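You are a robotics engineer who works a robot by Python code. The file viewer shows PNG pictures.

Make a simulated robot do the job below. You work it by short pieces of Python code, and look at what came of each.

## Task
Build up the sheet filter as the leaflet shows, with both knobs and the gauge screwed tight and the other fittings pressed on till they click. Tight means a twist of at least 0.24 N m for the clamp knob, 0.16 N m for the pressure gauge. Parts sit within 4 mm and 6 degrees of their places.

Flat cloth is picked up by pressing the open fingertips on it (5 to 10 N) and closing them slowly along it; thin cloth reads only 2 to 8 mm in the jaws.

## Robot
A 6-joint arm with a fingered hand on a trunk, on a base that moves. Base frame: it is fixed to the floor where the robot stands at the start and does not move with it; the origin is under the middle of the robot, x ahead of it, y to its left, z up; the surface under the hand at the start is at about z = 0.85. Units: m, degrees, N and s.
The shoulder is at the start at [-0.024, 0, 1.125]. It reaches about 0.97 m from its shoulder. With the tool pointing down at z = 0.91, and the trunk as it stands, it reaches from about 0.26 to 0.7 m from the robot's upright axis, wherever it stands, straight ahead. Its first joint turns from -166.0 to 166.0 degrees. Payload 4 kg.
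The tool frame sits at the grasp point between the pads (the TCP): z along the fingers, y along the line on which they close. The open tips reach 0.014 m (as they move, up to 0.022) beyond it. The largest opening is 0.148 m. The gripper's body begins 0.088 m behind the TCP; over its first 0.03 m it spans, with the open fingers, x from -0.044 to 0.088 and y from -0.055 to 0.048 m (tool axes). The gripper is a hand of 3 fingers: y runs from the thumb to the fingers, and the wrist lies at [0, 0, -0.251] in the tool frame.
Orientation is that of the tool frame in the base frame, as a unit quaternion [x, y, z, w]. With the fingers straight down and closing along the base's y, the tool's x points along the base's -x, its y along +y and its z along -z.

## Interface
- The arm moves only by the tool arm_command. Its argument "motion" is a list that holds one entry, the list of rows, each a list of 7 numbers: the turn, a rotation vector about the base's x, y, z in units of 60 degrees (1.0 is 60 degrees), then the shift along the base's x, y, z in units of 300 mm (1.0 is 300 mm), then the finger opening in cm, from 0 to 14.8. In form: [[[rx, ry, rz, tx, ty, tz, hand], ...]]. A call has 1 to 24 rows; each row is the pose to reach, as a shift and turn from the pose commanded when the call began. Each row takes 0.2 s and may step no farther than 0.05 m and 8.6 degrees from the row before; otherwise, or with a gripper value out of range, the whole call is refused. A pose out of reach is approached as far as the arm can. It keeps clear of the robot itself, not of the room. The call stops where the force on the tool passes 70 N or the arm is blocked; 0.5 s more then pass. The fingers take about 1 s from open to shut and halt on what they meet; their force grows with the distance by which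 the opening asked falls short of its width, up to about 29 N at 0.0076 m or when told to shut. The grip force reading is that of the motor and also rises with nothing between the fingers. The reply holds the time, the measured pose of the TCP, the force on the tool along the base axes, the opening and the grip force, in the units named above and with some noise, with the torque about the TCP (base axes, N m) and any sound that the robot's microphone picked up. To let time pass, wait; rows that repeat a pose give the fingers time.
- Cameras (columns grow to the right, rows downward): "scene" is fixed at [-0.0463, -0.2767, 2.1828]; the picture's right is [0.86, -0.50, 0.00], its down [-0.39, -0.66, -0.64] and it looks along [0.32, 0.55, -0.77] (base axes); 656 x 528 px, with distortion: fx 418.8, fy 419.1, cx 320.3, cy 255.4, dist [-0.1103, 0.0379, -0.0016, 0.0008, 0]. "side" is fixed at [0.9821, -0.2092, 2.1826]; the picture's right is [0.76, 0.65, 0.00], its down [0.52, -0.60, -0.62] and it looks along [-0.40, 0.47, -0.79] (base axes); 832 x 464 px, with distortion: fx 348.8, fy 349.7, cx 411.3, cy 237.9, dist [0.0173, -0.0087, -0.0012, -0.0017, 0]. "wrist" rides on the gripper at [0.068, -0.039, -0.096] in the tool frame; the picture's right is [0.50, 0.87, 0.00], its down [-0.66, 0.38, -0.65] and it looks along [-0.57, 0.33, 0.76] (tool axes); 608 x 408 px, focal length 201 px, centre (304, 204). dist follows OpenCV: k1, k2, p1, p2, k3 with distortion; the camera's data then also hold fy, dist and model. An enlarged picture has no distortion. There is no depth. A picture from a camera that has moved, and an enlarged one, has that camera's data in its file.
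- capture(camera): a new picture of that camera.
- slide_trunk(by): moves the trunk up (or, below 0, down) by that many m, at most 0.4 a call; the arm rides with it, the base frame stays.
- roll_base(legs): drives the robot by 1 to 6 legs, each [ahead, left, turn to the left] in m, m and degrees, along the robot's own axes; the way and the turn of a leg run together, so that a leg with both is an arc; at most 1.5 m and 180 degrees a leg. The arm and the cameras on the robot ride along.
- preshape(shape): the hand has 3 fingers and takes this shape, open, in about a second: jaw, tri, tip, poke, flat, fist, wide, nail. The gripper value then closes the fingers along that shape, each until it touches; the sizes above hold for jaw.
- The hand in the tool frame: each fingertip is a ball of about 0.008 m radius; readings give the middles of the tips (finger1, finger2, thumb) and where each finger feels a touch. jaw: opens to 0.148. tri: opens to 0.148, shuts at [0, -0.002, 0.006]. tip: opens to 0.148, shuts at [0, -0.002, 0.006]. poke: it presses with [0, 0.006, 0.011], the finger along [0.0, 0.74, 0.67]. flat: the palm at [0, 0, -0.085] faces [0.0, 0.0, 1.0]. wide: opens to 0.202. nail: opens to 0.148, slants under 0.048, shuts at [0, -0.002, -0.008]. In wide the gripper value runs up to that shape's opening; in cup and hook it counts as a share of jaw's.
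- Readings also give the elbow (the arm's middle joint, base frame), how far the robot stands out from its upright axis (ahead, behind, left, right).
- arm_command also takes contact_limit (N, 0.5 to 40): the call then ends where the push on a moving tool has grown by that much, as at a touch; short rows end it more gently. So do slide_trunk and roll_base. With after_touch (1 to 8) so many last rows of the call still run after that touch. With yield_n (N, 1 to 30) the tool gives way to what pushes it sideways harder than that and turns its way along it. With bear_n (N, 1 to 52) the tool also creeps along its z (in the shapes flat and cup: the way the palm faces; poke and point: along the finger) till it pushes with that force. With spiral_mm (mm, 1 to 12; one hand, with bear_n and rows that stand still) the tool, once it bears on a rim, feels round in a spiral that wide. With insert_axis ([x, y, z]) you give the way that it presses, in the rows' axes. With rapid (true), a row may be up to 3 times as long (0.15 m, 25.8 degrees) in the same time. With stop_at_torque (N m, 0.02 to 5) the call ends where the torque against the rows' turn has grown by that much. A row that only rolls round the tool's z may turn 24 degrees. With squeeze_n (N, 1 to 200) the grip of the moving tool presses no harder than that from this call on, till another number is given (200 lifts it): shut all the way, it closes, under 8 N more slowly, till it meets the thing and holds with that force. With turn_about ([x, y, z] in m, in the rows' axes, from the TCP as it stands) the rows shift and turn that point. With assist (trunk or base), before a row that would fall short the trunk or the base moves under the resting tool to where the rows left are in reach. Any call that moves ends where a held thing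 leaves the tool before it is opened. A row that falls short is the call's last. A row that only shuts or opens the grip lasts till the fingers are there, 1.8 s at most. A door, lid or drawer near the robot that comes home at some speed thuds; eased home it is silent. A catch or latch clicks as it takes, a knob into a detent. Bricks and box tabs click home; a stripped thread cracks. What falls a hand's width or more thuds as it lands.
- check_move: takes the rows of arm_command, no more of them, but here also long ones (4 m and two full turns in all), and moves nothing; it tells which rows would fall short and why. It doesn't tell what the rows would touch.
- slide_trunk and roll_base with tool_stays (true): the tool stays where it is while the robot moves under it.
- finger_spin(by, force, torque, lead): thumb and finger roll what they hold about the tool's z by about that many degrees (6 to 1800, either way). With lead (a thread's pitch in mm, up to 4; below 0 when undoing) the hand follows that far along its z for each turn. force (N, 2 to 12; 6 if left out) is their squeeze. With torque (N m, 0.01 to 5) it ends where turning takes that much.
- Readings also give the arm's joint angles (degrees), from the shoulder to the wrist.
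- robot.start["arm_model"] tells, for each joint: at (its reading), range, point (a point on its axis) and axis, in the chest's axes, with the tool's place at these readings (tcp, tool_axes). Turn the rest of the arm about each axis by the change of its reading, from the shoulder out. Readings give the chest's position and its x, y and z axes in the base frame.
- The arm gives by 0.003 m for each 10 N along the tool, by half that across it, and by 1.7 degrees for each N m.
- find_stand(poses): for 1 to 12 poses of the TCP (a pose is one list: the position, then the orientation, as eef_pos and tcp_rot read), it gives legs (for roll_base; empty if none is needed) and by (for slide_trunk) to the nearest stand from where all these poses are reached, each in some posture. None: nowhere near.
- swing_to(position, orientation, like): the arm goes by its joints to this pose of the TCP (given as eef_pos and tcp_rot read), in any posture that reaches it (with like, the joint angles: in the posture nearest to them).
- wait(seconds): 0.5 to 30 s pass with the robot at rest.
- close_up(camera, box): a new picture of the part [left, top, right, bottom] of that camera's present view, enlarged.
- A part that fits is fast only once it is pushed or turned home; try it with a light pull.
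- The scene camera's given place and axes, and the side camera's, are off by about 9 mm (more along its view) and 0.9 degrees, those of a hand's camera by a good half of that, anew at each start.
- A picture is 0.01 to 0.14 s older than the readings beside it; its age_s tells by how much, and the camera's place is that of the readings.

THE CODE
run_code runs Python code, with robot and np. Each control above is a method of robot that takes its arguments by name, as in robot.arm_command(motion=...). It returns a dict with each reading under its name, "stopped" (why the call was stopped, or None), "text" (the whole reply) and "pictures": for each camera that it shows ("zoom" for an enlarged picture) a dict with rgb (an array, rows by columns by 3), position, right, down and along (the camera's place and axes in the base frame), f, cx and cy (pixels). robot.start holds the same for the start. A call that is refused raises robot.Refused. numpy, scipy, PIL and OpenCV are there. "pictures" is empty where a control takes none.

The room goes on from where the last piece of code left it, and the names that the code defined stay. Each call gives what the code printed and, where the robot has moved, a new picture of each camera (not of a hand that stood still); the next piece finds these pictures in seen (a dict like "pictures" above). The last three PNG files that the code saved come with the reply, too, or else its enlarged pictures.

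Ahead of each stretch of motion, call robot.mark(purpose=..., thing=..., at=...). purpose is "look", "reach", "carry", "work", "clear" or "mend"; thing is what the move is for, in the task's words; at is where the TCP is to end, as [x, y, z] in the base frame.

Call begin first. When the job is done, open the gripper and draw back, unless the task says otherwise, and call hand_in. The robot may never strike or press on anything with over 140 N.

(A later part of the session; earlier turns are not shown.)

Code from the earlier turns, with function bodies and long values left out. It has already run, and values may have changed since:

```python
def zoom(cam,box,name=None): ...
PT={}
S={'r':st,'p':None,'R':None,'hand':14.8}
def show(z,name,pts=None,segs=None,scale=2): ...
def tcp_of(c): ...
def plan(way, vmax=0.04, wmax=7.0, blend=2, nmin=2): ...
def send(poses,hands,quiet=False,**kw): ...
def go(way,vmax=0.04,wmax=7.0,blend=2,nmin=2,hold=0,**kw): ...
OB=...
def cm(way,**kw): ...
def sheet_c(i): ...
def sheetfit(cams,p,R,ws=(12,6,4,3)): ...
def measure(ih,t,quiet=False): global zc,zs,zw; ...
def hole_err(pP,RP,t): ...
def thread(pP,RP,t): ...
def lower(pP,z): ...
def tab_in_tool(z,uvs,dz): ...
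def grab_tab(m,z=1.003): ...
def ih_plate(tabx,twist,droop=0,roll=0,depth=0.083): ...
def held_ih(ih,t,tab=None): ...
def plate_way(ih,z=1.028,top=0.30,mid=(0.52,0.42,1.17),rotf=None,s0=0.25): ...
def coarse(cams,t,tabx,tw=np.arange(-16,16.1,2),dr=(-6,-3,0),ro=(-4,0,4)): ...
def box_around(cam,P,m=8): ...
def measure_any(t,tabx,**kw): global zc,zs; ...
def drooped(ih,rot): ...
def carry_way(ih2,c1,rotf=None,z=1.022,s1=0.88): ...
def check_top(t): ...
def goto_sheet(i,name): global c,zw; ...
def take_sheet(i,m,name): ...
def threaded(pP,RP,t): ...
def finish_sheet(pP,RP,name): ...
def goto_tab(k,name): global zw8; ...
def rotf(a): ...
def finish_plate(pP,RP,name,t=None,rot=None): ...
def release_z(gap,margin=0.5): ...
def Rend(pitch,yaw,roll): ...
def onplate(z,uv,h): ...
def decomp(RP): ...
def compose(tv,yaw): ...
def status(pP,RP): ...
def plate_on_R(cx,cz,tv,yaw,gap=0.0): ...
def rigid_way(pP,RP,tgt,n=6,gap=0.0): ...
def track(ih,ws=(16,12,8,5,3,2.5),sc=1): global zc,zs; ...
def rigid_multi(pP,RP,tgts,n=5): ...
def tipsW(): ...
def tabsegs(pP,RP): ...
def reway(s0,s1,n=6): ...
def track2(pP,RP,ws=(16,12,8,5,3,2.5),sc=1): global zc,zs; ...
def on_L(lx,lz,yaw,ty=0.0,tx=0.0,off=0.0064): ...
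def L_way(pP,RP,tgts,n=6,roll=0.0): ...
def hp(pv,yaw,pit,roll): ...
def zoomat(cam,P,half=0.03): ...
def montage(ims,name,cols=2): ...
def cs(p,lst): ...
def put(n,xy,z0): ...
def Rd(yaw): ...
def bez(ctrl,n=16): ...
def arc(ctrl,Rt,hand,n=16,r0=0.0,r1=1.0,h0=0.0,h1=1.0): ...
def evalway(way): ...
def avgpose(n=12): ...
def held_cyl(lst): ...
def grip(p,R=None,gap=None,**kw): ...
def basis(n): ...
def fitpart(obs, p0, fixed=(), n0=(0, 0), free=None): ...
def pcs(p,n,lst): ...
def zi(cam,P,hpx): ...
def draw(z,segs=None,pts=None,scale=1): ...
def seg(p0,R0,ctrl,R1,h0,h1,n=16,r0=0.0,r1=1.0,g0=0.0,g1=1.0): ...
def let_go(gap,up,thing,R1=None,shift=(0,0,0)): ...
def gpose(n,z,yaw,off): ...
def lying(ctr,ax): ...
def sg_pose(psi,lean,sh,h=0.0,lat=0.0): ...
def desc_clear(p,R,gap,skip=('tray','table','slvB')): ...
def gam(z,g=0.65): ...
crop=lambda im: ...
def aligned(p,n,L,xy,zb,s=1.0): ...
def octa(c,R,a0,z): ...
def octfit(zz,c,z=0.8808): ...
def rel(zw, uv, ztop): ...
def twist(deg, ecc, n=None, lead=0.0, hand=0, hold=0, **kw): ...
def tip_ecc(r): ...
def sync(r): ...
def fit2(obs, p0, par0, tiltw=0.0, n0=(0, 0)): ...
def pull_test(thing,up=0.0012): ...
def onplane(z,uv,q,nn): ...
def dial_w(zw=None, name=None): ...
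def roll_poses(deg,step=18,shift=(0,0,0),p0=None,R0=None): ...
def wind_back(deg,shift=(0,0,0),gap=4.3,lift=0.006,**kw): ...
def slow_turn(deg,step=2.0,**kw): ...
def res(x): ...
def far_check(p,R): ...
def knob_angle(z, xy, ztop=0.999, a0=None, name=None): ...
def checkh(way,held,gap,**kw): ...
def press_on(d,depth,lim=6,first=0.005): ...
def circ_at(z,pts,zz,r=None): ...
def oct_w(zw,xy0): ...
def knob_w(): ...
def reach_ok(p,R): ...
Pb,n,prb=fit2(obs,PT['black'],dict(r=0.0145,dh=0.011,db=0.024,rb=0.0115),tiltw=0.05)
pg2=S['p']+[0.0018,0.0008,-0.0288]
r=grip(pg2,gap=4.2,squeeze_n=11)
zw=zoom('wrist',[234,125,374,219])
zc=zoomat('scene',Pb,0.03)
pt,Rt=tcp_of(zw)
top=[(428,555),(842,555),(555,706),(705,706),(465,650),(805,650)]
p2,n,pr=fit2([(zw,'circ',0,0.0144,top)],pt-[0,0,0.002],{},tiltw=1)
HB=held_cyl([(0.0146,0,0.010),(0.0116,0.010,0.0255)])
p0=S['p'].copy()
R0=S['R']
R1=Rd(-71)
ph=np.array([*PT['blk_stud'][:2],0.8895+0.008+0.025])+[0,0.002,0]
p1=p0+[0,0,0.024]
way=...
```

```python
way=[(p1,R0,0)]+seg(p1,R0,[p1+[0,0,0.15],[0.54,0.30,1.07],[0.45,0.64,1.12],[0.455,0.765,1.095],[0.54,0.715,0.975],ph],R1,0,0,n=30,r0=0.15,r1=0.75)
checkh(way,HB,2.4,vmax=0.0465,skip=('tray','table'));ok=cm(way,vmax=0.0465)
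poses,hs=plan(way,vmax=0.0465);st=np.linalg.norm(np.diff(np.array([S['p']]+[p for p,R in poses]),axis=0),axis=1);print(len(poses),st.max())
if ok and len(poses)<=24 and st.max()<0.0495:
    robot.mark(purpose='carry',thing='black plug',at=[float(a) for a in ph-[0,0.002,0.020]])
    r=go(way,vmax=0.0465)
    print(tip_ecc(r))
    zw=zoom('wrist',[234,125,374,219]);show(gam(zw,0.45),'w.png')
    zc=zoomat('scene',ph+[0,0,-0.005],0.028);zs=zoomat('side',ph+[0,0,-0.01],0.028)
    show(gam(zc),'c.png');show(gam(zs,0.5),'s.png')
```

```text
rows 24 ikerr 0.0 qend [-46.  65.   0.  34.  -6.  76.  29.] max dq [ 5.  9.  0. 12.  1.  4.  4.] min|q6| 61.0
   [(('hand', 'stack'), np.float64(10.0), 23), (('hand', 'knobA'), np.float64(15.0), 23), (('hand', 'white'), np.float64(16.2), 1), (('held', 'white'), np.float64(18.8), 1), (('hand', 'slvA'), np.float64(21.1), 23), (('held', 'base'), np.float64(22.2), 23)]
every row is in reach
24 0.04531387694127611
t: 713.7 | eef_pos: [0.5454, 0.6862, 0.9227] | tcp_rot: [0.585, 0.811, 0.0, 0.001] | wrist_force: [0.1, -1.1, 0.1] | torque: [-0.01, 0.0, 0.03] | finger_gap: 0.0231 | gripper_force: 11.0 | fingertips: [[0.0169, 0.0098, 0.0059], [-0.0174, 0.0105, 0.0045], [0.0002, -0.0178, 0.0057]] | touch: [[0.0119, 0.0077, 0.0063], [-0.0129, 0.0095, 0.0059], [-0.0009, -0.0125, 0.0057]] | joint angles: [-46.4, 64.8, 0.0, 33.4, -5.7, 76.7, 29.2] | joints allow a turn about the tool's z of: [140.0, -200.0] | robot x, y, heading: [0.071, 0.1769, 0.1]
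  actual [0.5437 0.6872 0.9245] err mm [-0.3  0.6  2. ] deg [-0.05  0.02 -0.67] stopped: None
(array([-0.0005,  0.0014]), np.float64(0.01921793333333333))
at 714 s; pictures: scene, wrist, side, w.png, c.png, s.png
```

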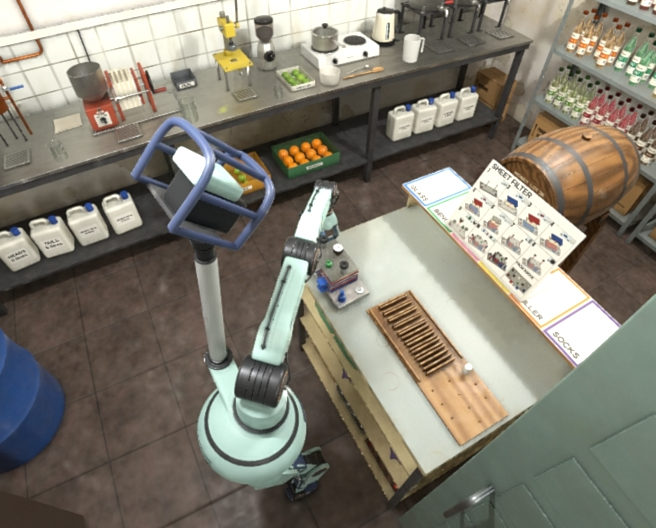

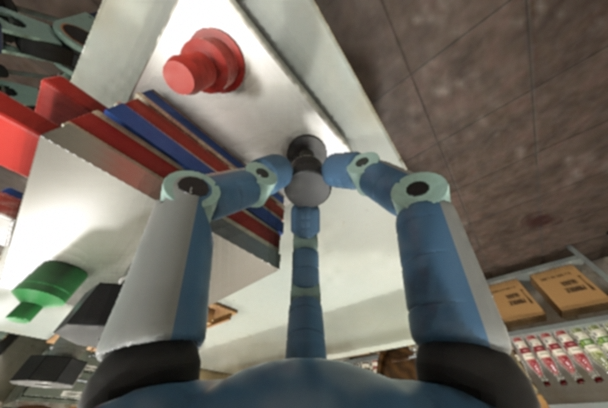

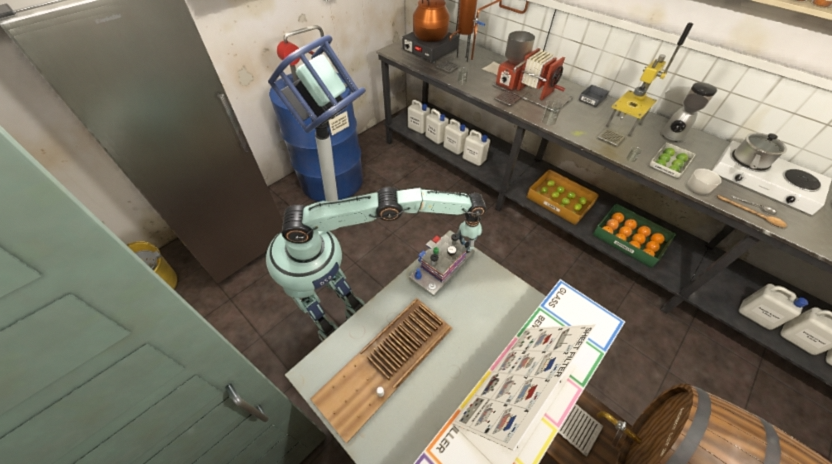

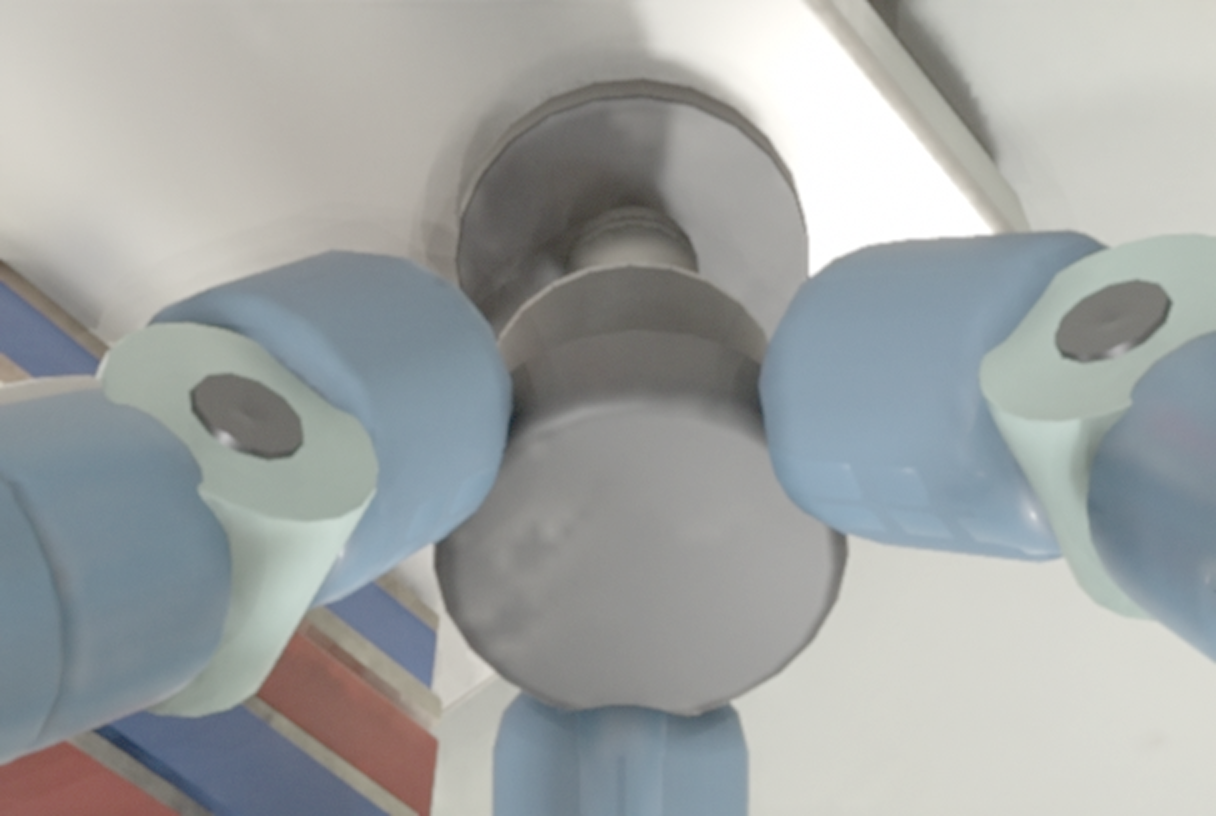

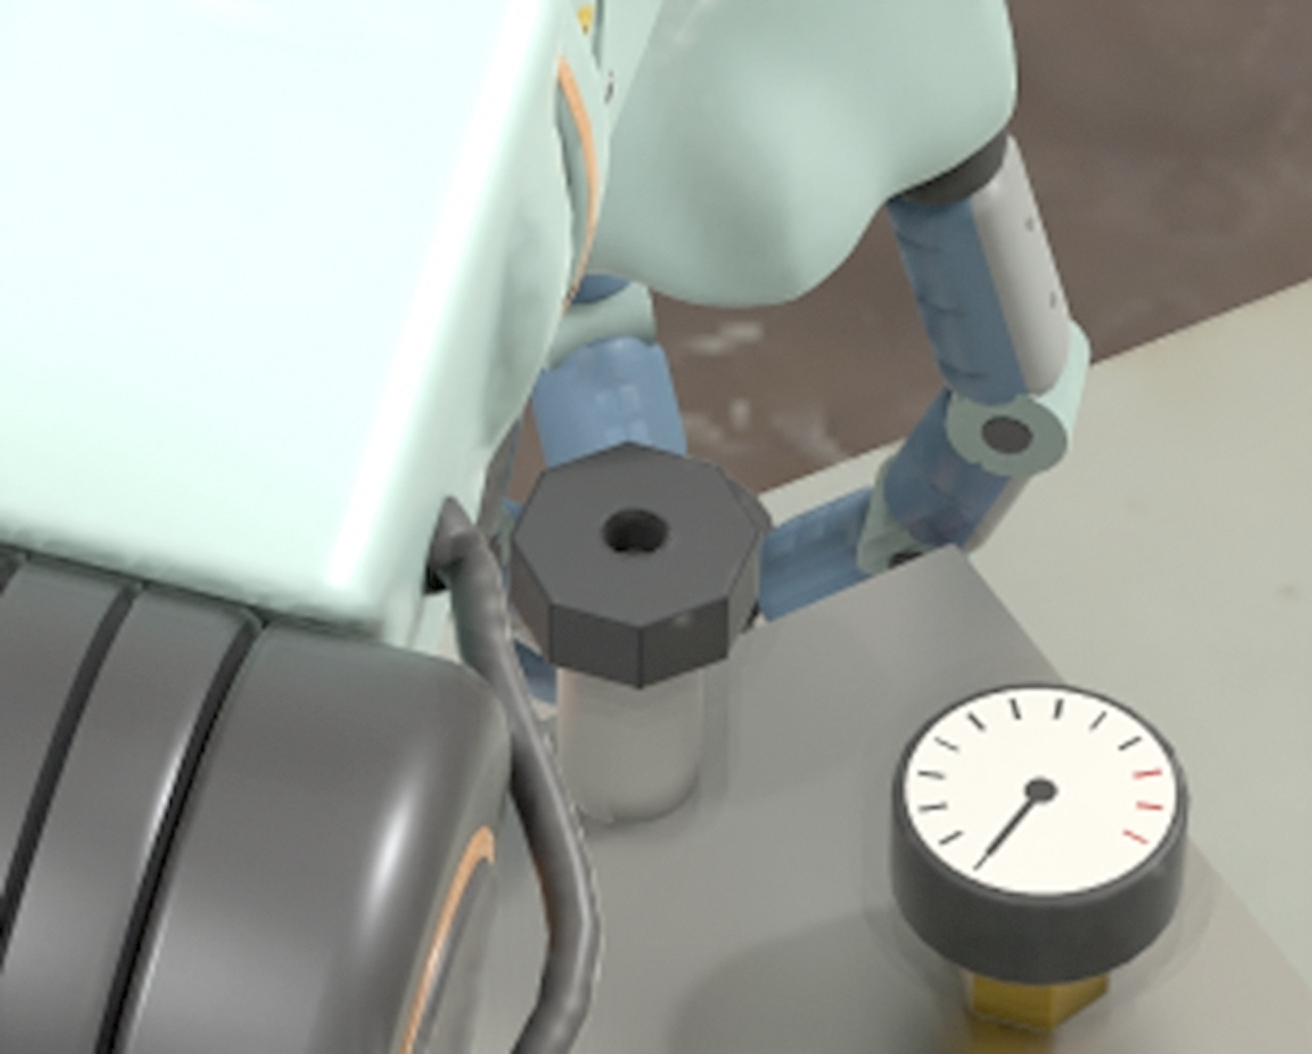

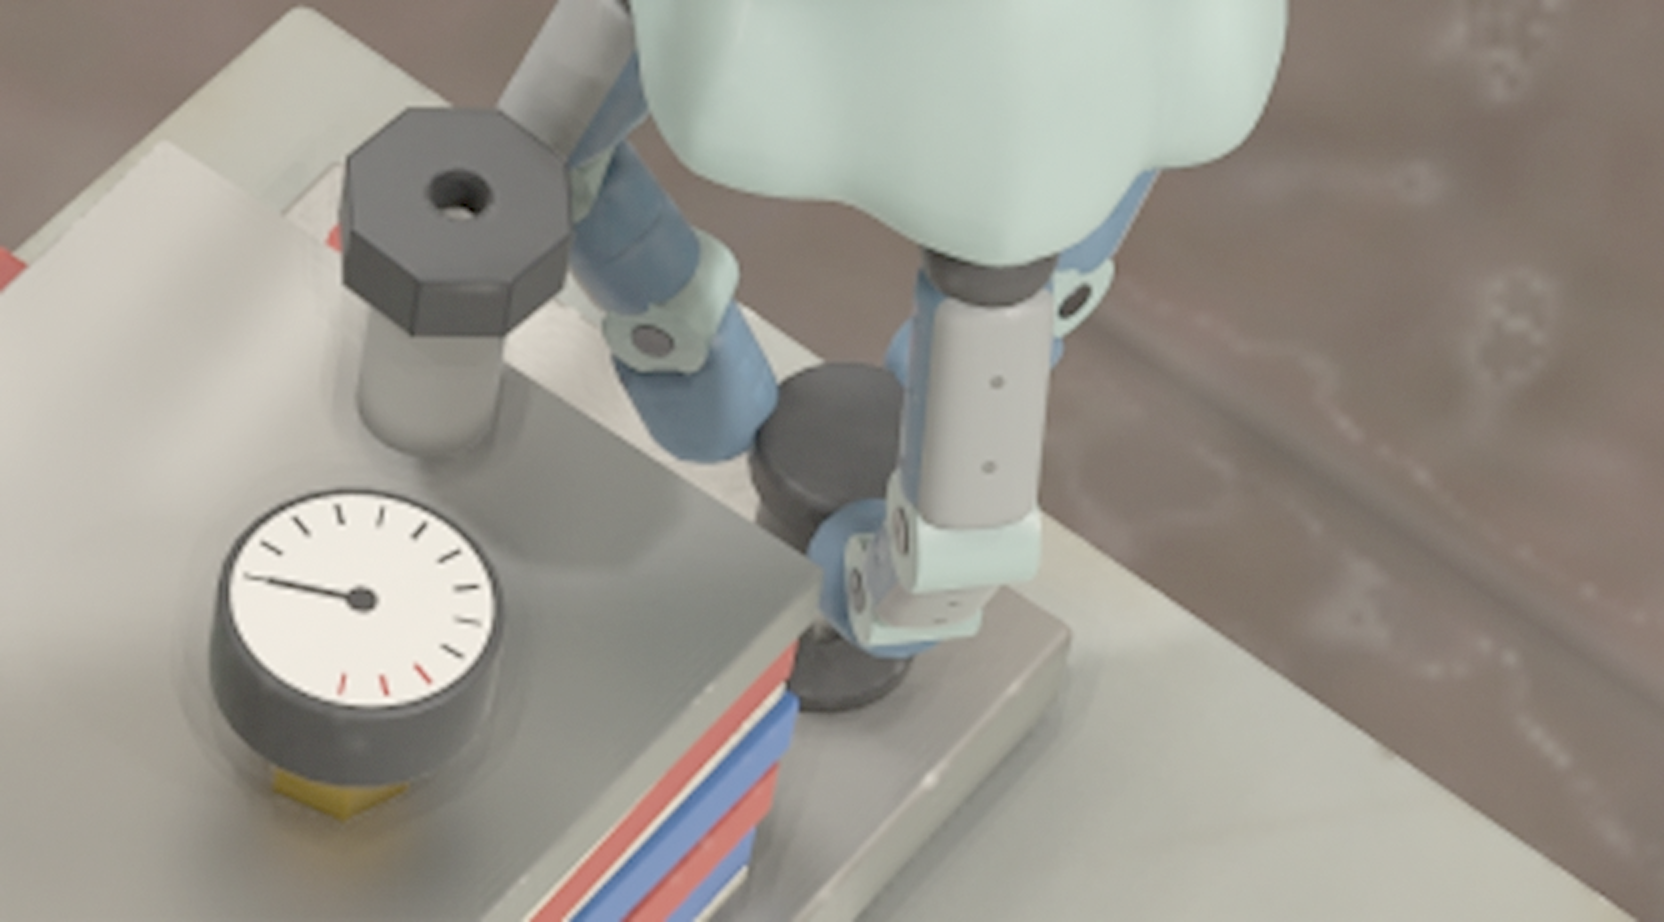

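```python
pt,Rt=tcp_of(zw);print('tcp',pt)
col=[(635,96),(458,250),(808,245),(500,152),(770,155),(560,110),(710,112),(470,200),(798,200)]
for zc_ in (0.8773,0.8790): print('collar',zc_,circ_at(zw,col,zc_))
top=[(436,555),(847,555),(565,711),(705,714),(472,650),(812,648)]
p2,n,pr=fit2([(zw,'circ',0,0.0144,top),(zw,'circ',0.0237,0.0114,[(635,266),(520,310),(750,312),(570,275),(700,278)]),(zw,'circ',0.0077,0.0144,[(640,332),(545,350),(735,354)])],pt-[0,0,0.002],{},tiltw=0.005);print('foot',p2-n*0.0237)
p3,n3,_=fit2([(zs,'circ',0,0.0144,[(850,363),(790,382),(895,372),(751,440)]),(zs,'circ',0.009,0.0144,[(752,480),(775,520),(805,537)]),(zc,'circ',0,0.0144,[(771,525),(750,487),(728,470)])],pt,{},tiltw=0.05)
print('stud',PT['blk_stud'])
```

```text
tcp [0.5437 0.6872 0.9245]
collar 0.8773 [0.5454 0.6879 0.0158]
collar 0.879 [0.5447 0.6885 0.0156]
p [0.545  0.6885 0.9234] tilt deg [0.2 1. ] {} res [-0.  -0.  -0.1  0.1 -0.2  0.1 -0.3  0.2  0.1  0.1 -0.1 -0.   0.2 -0.2  0.   0.1]
foot [0.5449 0.6881 0.8997]
p [0.5449 0.6852 0.9212] tilt deg [-0.3  0. ] {} res [-0.3 -0.7 -0.2  1.1  0.  -0.1 -0.8 -0.5 -0.   0.5 -0.3  0. ]
stud [0.544  0.6846 0.8895]
at 714 s; pictures: none, as the robot has not moved
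```

```python
r=press_on((-0.0006,0.0001),0.0232)
if 'snap' in r['text']:
    up=0.0020+max(0,r['wrist_force'][2])*0.0003
    r=pull_test('black plug',min(up,0.003))
zw=zoom('wrist',[234,125,374,219]);show(gam(zw,0.45),'w.png')
zs=zoomat('side',[*PT['blk_stud'][:2],0.895],0.028);show(gam(zs,0.5),'s.png',segs=cs(PT['blk_stud'],[(0.8773+0.0237,0.0288),(0.8773,0.0228)]))
```

```text
t: 715.4 | eef_pos: [0.5434, 0.6879, 0.9041] | tcp_rot: [0.585, 0.811, 0.001, 0.001] | wrist_force: [-0.6, 0.5, 5.4] | torque: [0.05, 0.01, -0.03] | finger_gap: 0.0231 | gripper_force: 11.6 | fingertips: [[0.0169, 0.0098, 0.0059], [-0.0174, 0.0105, 0.0045], [0.0002, -0.0178, 0.0057]] | touch: [[0.0129, 0.008, 0.0058], [-0.0128, 0.0088, 0.0062], [-0.0009, -0.0129, 0.0063]] | joint angles: [-46.4, 65.9, 0.0, 34.5, -5.8, 74.4, 29.3] | joints allow a turn about the tool's z of: [140.0, -200.0] | robot x, y, heading: [0.071, 0.1769, 0.1]
  actual [0.5445 0.6865 0.9035] err mm [ 1.  -0.2  4.2] deg [ 0.05 -0.07 -0.66] stopped: None
descended 18.6
at 715 s; pictures: scene, wrist, side, w.png, s.png
```

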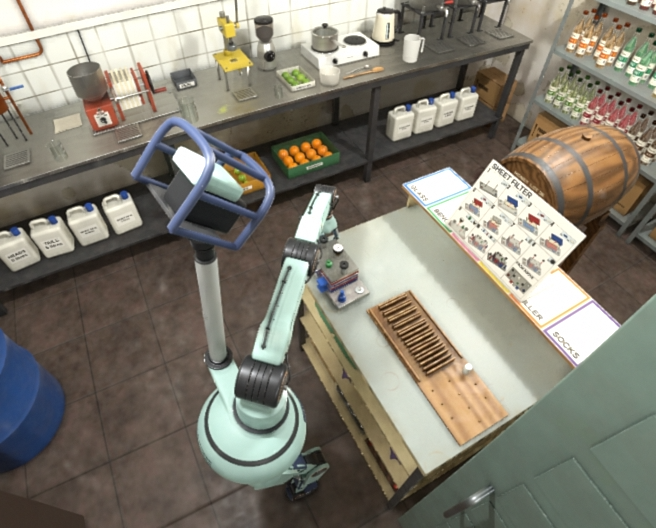

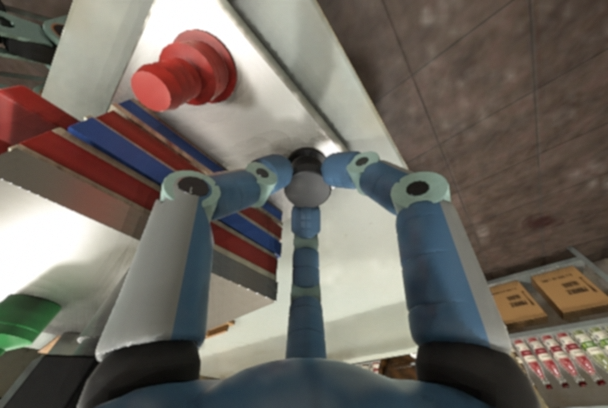

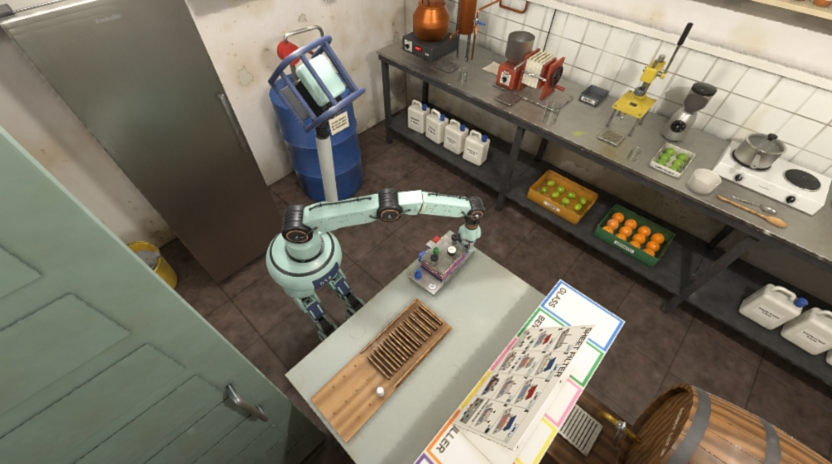

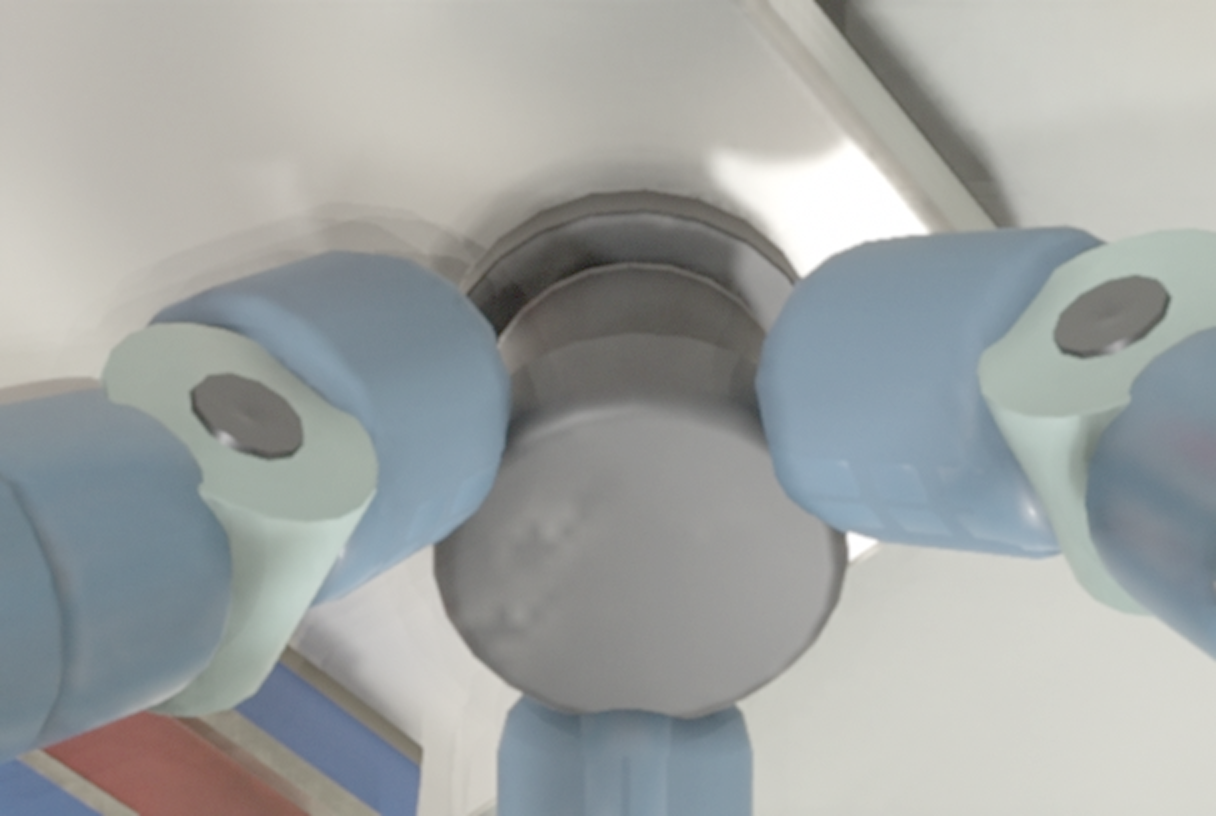

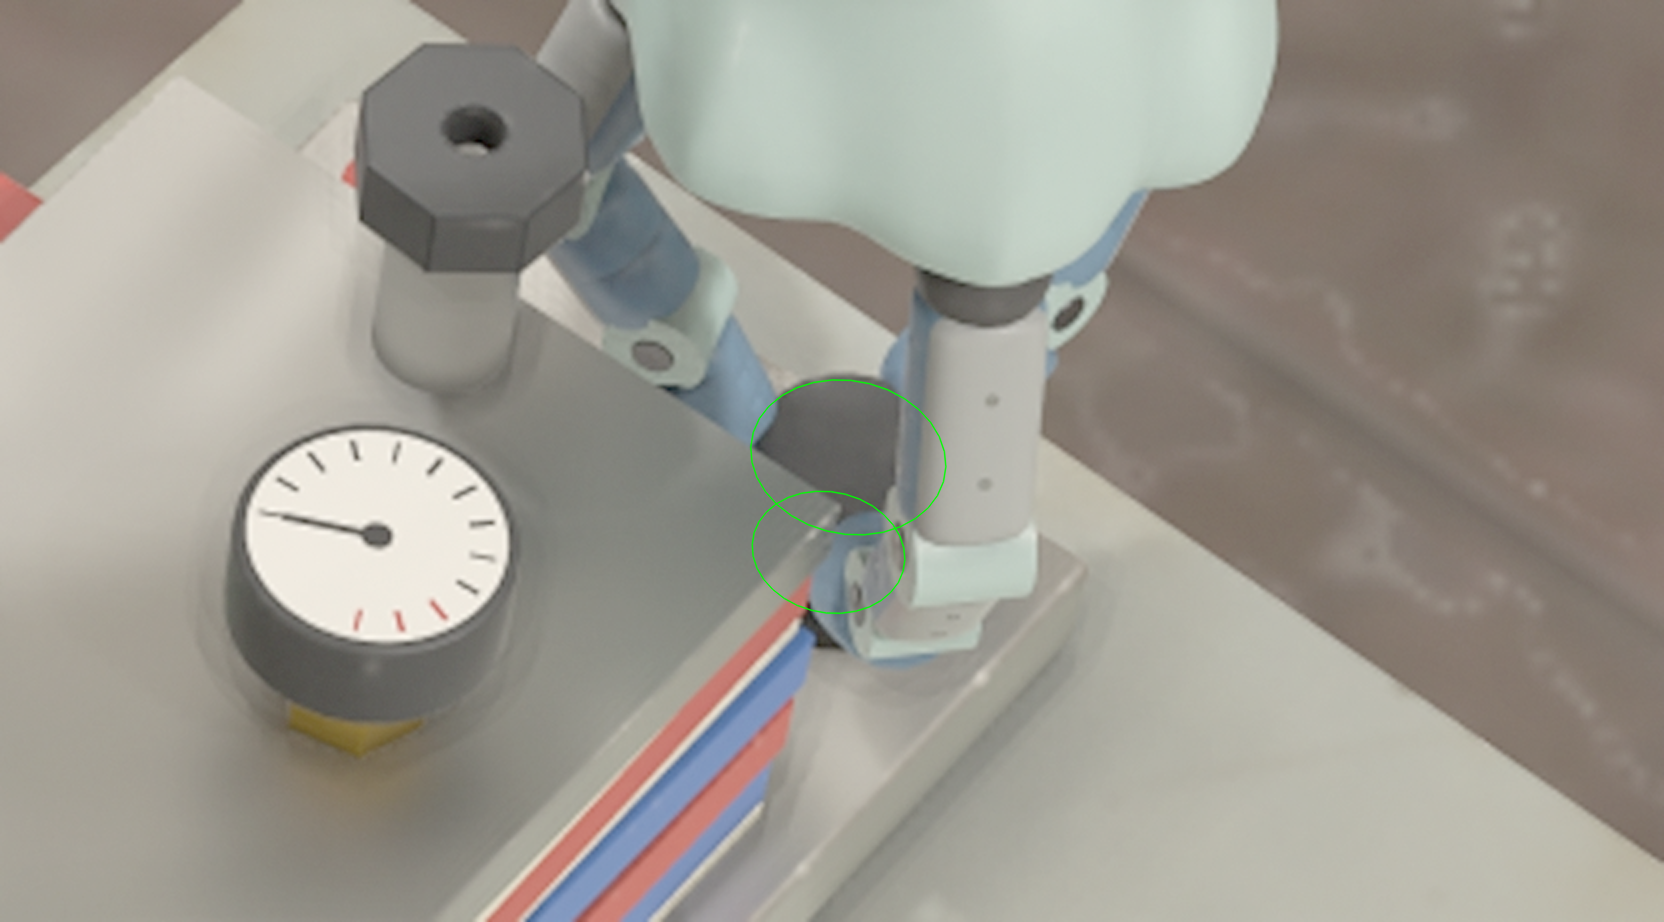

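```python
robot.mark(purpose='work',thing='black plug',at=[0.544,0.6846,0.902])
p=S['p'].copy();R=S['R']
poses=[(p-[0,0,z],R) for z in (0.001,0.002,0.003)]
r=send(poses,[0]*3,contact_limit=8)
if 'snap' in r['text']:
    up=0.0016+max(0,r['wrist_force'][2])*0.00033
    r=pull_test('black plug',up)
zw=zoom('wrist',[234,125,374,219]);show(gam(zw,0.45),'w.png')
zs=zoomat('side',[*PT['blk_stud'][:2],0.895],0.028);show(gam(zs,0.5),'s.png',segs=cs(PT['blk_stud'],[(0.8773+0.0237,0.0288),(0.8773,0.0228)]))
```

```text
t: 716.2 | eef_pos: [0.5442, 0.6872, 0.9035] | tcp_rot: [0.585, 0.811, 0.002, 0.0] | wrist_force: [-2.1, 0.7, 9.2] | torque: [0.03, 0.02, 0.01] | finger_gap: 0.0238 | gripper_force: 10.6 | fingertips: [[0.0169, 0.0098, 0.0059], [-0.0174, 0.0105, 0.0045], [0.0002, -0.0178, 0.0057]] | touch: [[0.0133, 0.0076, 0.0063], [-0.014, 0.0091, 0.0061], [-0.0016, -0.013, 0.0063]] | joint angles: [-46.3, 66.0, 0.0, 34.4, -5.7, 74.2, 29.2] | joints allow a turn about the tool's z of: [140.0, -200.0] | robot x, y, heading: [0.0709, 0.1769, 0.1]
  actual [0.5441 0.6866 0.9033] err mm [ 0.7 -0.1  7. ] deg [ 0.15 -0.15 -0.54] stopped: None
at 716 s; pictures: scene, wrist, side, w.png, s.png
```

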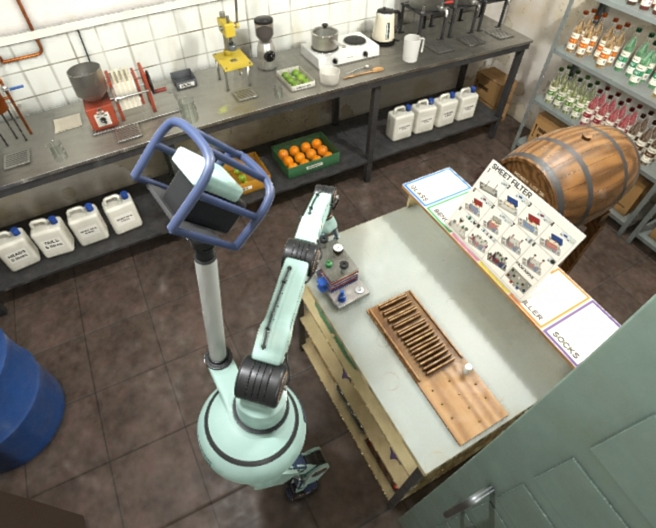

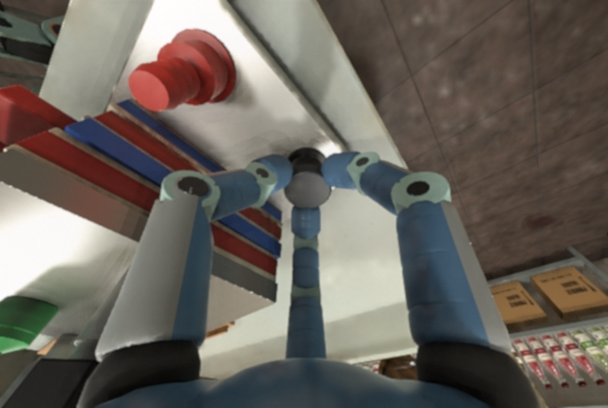

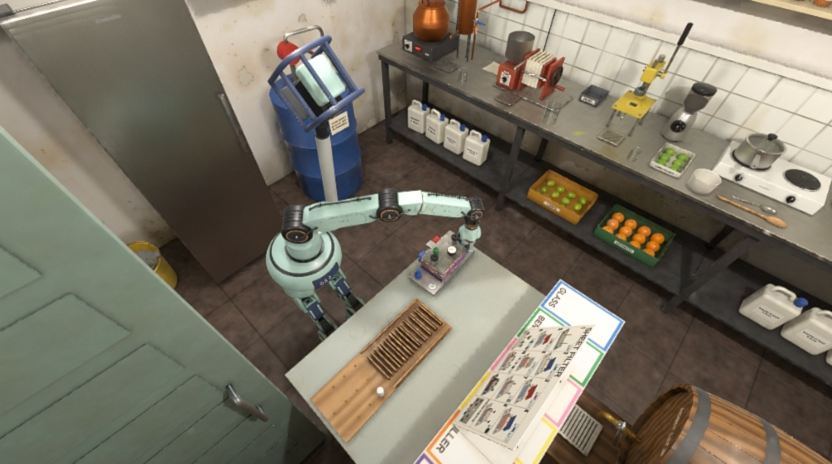

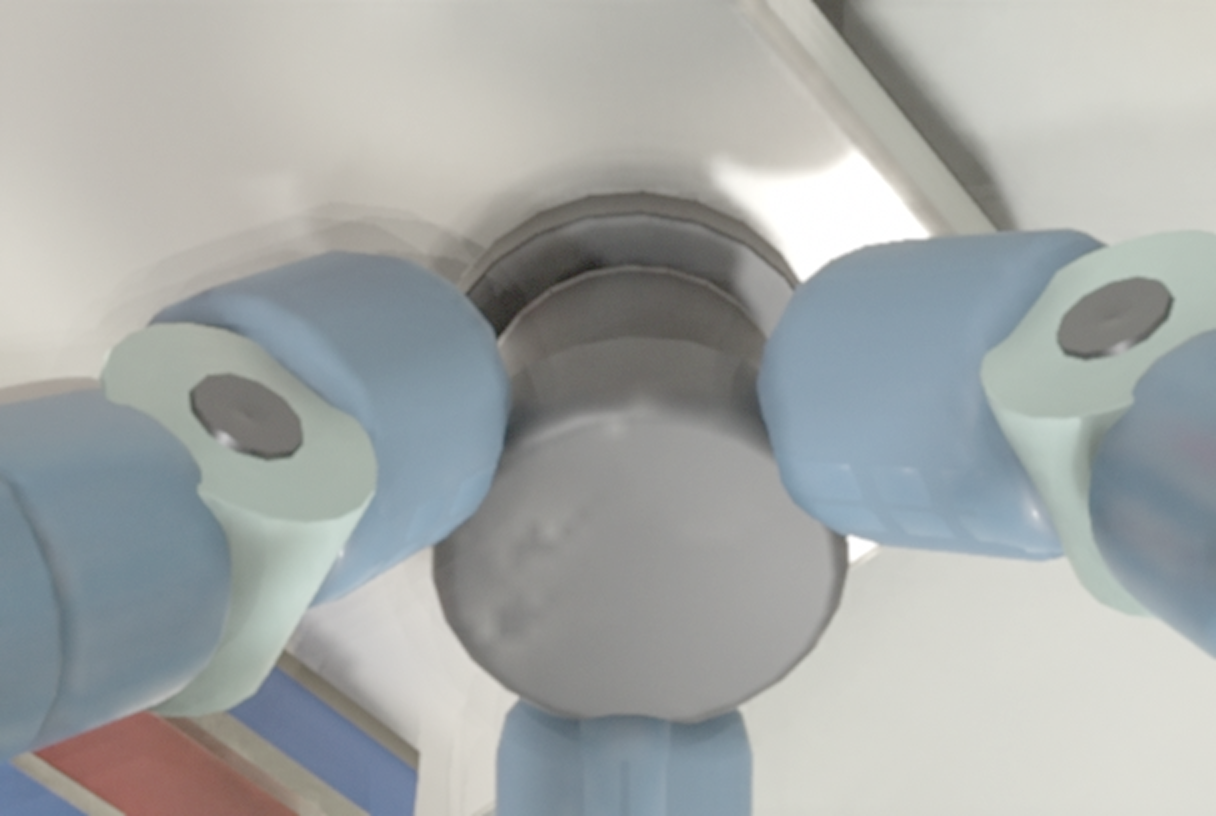

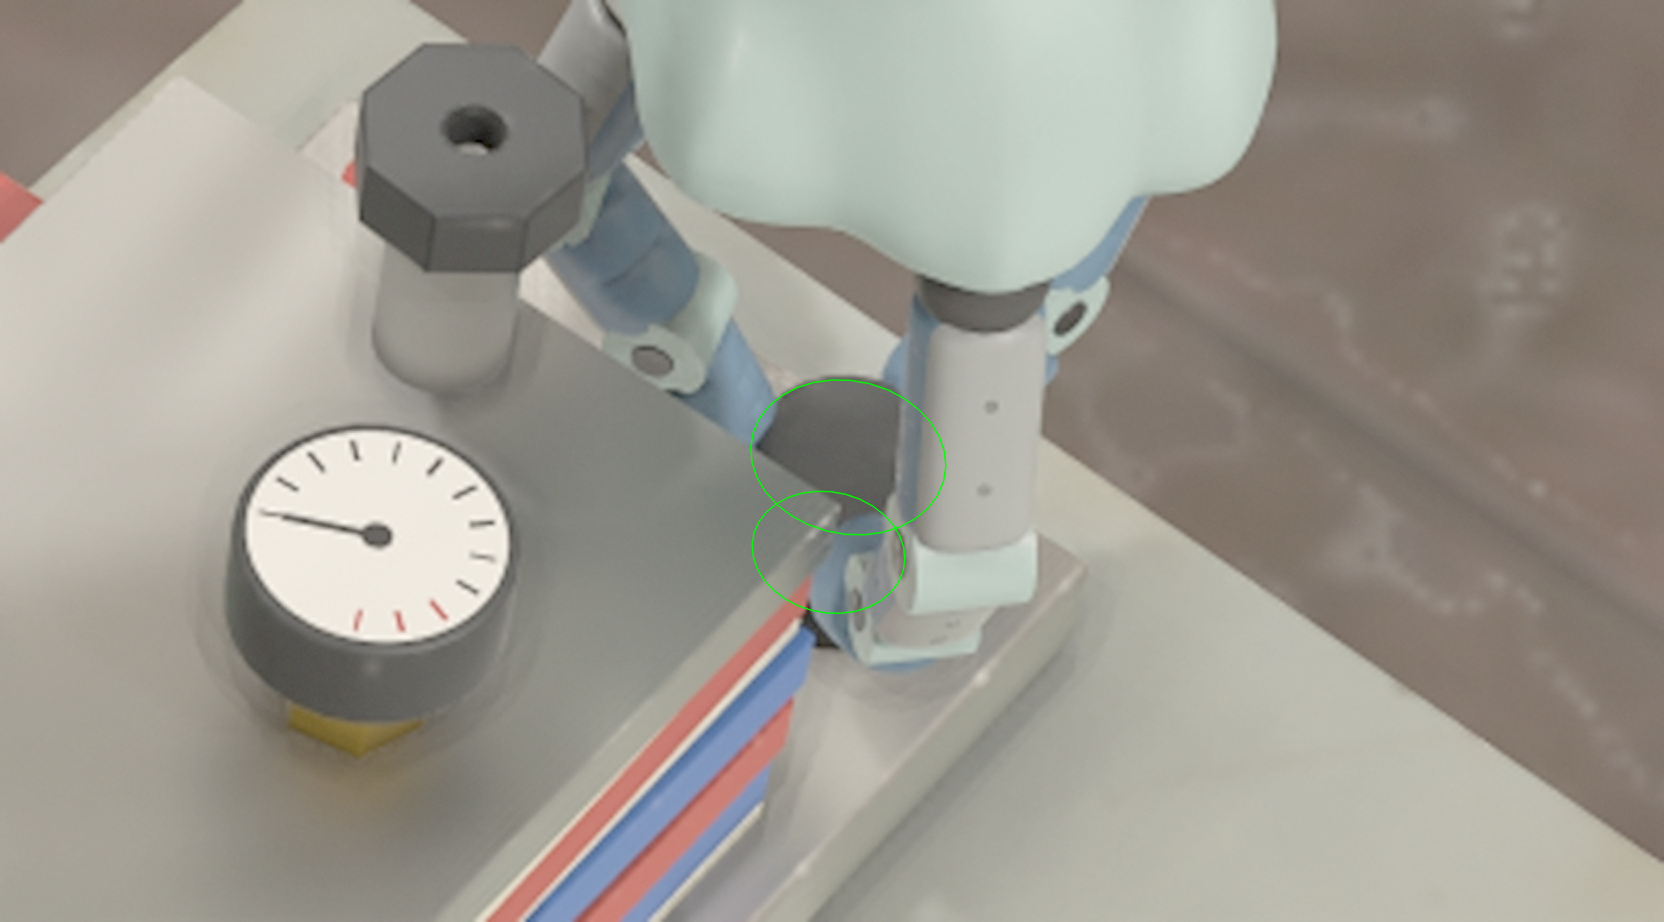

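```python
p=S['p'].copy();R=S['R']
poses=[(p-[0,0,z],R) for z in (0.0015,0.003,0.0045,0.006)]
r=send(poses,[0]*4,contact_limit=9,squeeze_n=16)
zw=zoom('wrist',[234,125,374,219]);show(gam(zw,0.45),'w.png')
zs=zoomat('side',[*PT['blk_stud'][:2],0.895],0.028);show(gam(zs,0.5),'s.png',segs=cs(PT['blk_stud'],[(0.8773+0.0237,0.0288),(0.8773,0.0228)]))
```

```text
t: 717.2 | eef_pos: [0.5427, 0.6871, 0.9008] | tcp_rot: [0.586, 0.81, 0.004, 0.0] | wrist_force: [-0.2, 1.1, 16.4] | torque: [-0.01, 0.01, -0.03] | finger_gap: 0.0251 | gripper_force: 15.9 | fingertips: [[0.0155, 0.0098, 0.0046], [-0.0174, 0.0105, 0.0045], [0.0004, -0.0164, 0.0055]] | touch: [[0.0124, 0.0076, 0.0061], [-0.0138, 0.0093, 0.0045], [-0.0007, -0.0125, 0.0067]] | joint angles: [-46.3, 65.5, 0.0, 35.8, -5.8, 73.2, 29.4] | joints allow a turn about the tool's z of: [140.0, -200.0] | robot x, y, heading: [0.071, 0.1769, 0.1] | heard: snap
  actual [0.5421 0.6865 0.9009] err mm [-1.3 -0.2 10.6] deg [ 0.33 -0.3  -0.7 ] stopped: None
at 717 s; pictures: scene, wrist, side, w.png, s.png
```

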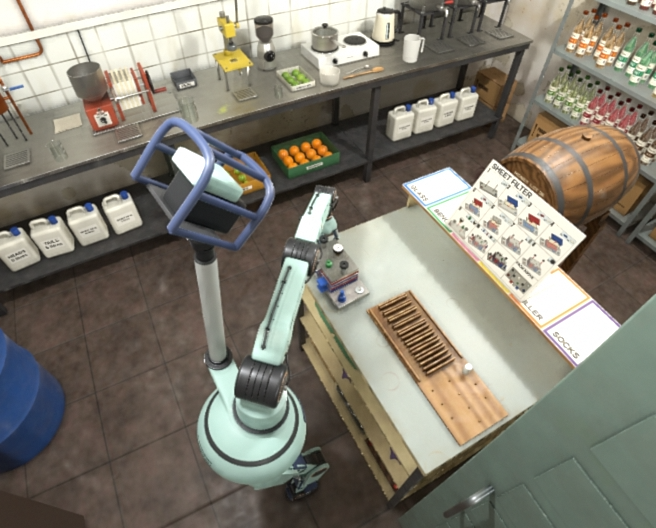

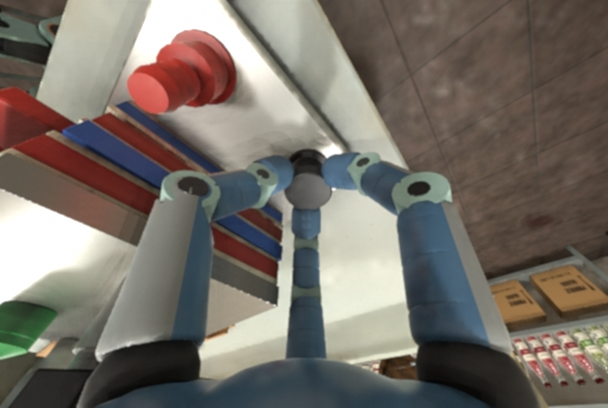

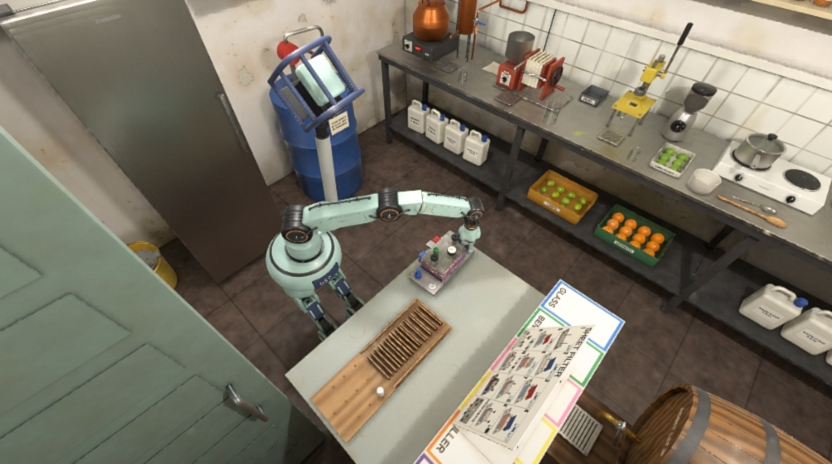

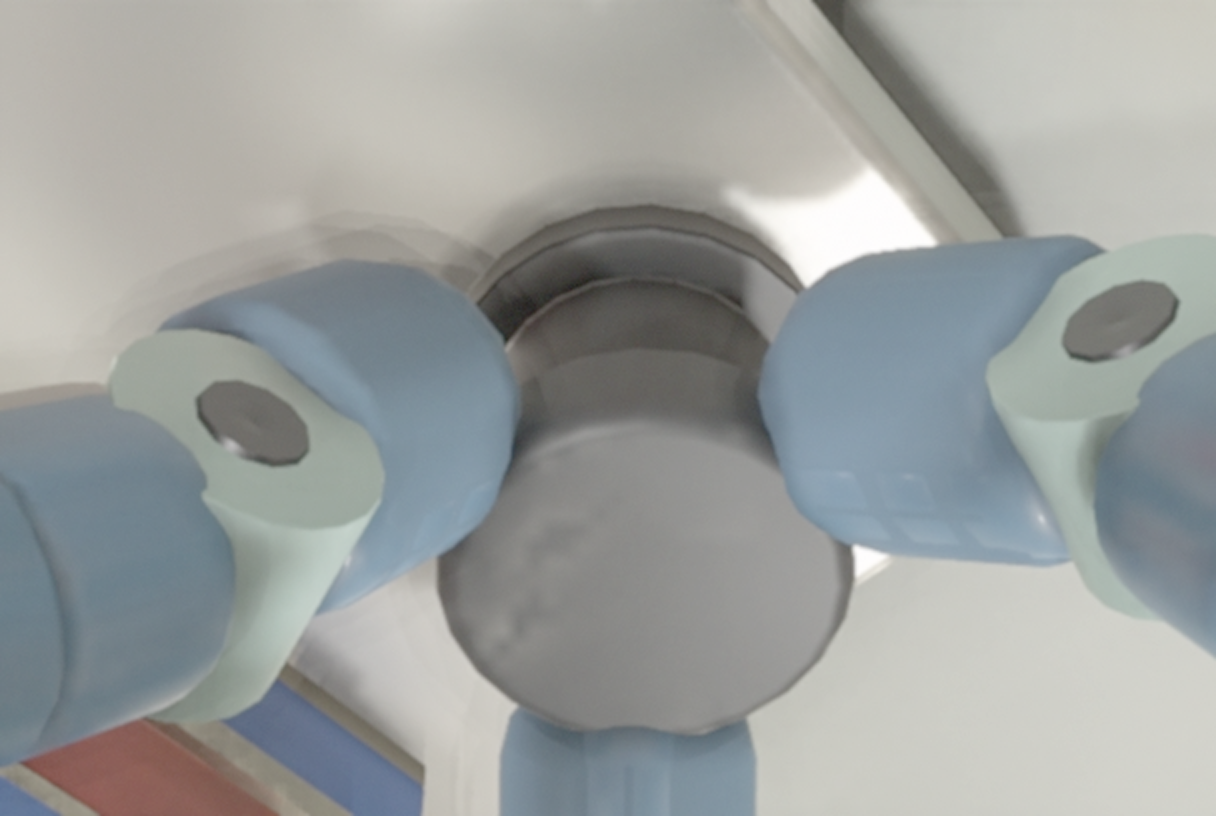

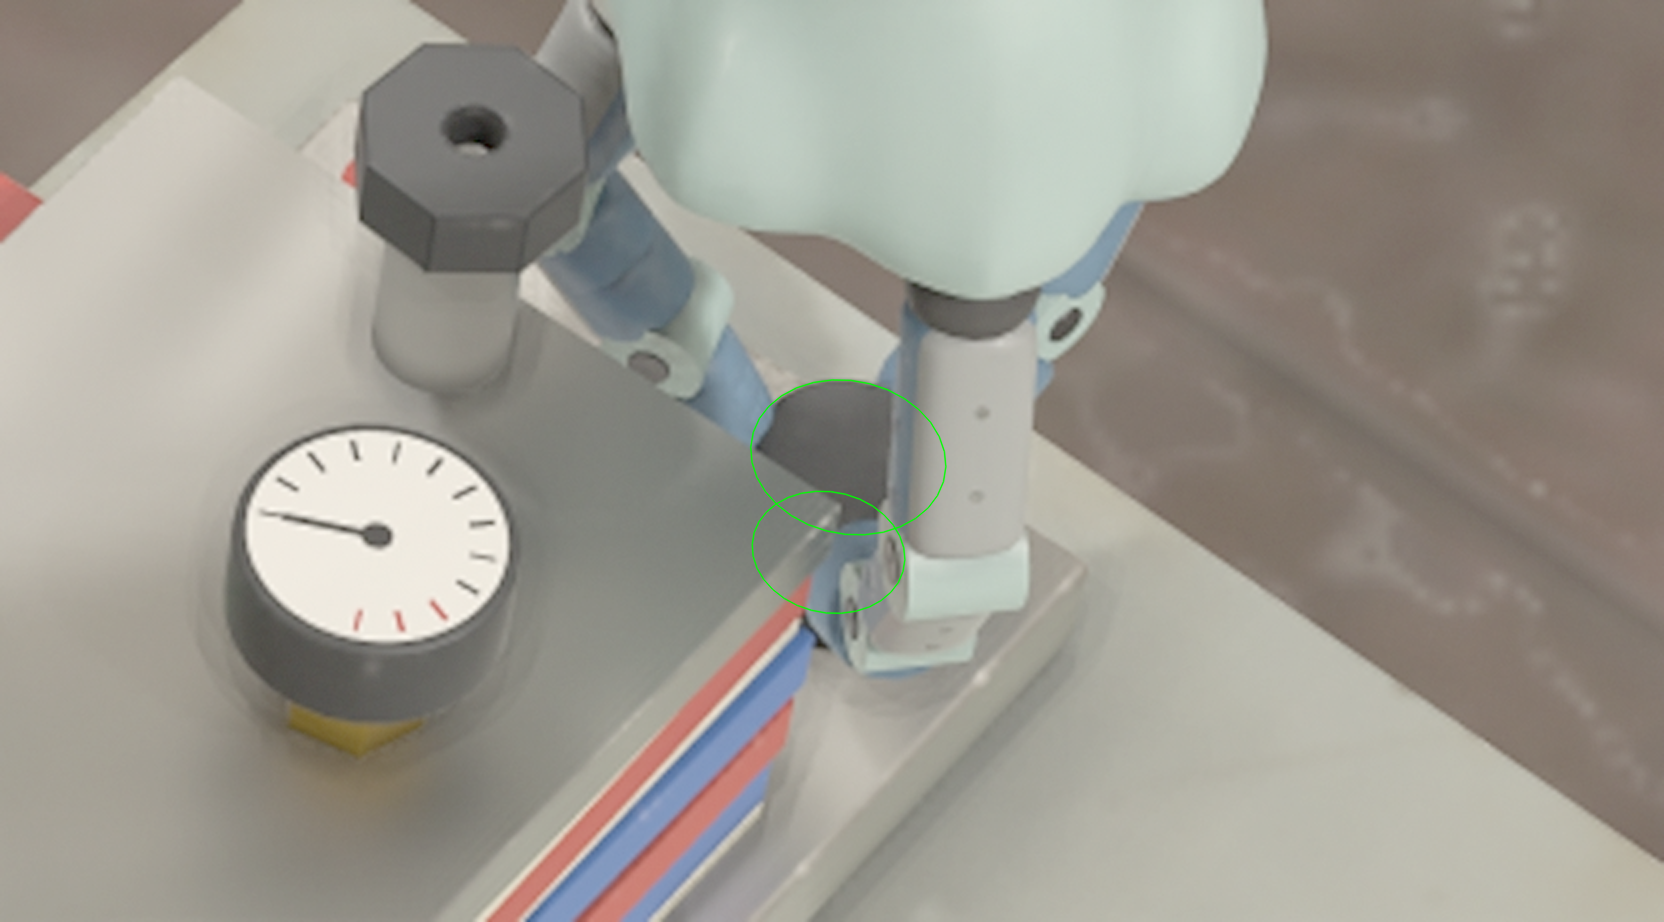

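```python
p=S['p'].copy();R=S['R']
robot.mark(purpose='work',thing='black plug',at=[0.544,0.6846,0.903])
poses=[(p+[0,0,z],R) for z in (0.004,0.008,0.011,0.0126,0.0126,0.0126)]
r=send(poses,[0]*len(poses))
zs=zoomat('side',[*PT['blk_stud'][:2],0.895],0.028);show(gam(zs,0.5),'s.png',segs=cs(PT['blk_stud'],[(0.8773+0.0237,0.0288),(0.8773,0.0228)]))
```

```text
t: 718.5 | eef_pos: [0.5432, 0.6865, 0.9018] | tcp_rot: [0.585, 0.811, -0.001, 0.001] | wrist_force: [-1.7, 0.6, -4.8] | mean force: [-1.65, 1.02, -4.55] | torque: [0.03, 0.03, 0.01] | finger_gap: 0.0246 | gripper_force: 16.0 | fingertips: [[0.0155, 0.0098, 0.0046], [-0.0174, 0.0105, 0.0045], [0.0004, -0.0164, 0.0055]] | touch: [[0.0123, 0.0075, 0.0059], [-0.0143, 0.009, 0.0045], [-0.0015, -0.0126, 0.0054]] | joint angles: [-46.3, 65.7, 0.0, 34.9, -5.7, 74.2, 29.3] | joints allow a turn about the tool's z of: [140.0, -200.0] | robot x, y, heading: [0.071, 0.1769, 0.1]
  actual [0.5428 0.6865 0.903 ] err mm [-0.7 -0.2  0.1] deg [-0.1   0.05 -0.66] stopped: None
at 719 s; pictures: scene, wrist, side, s.png
```

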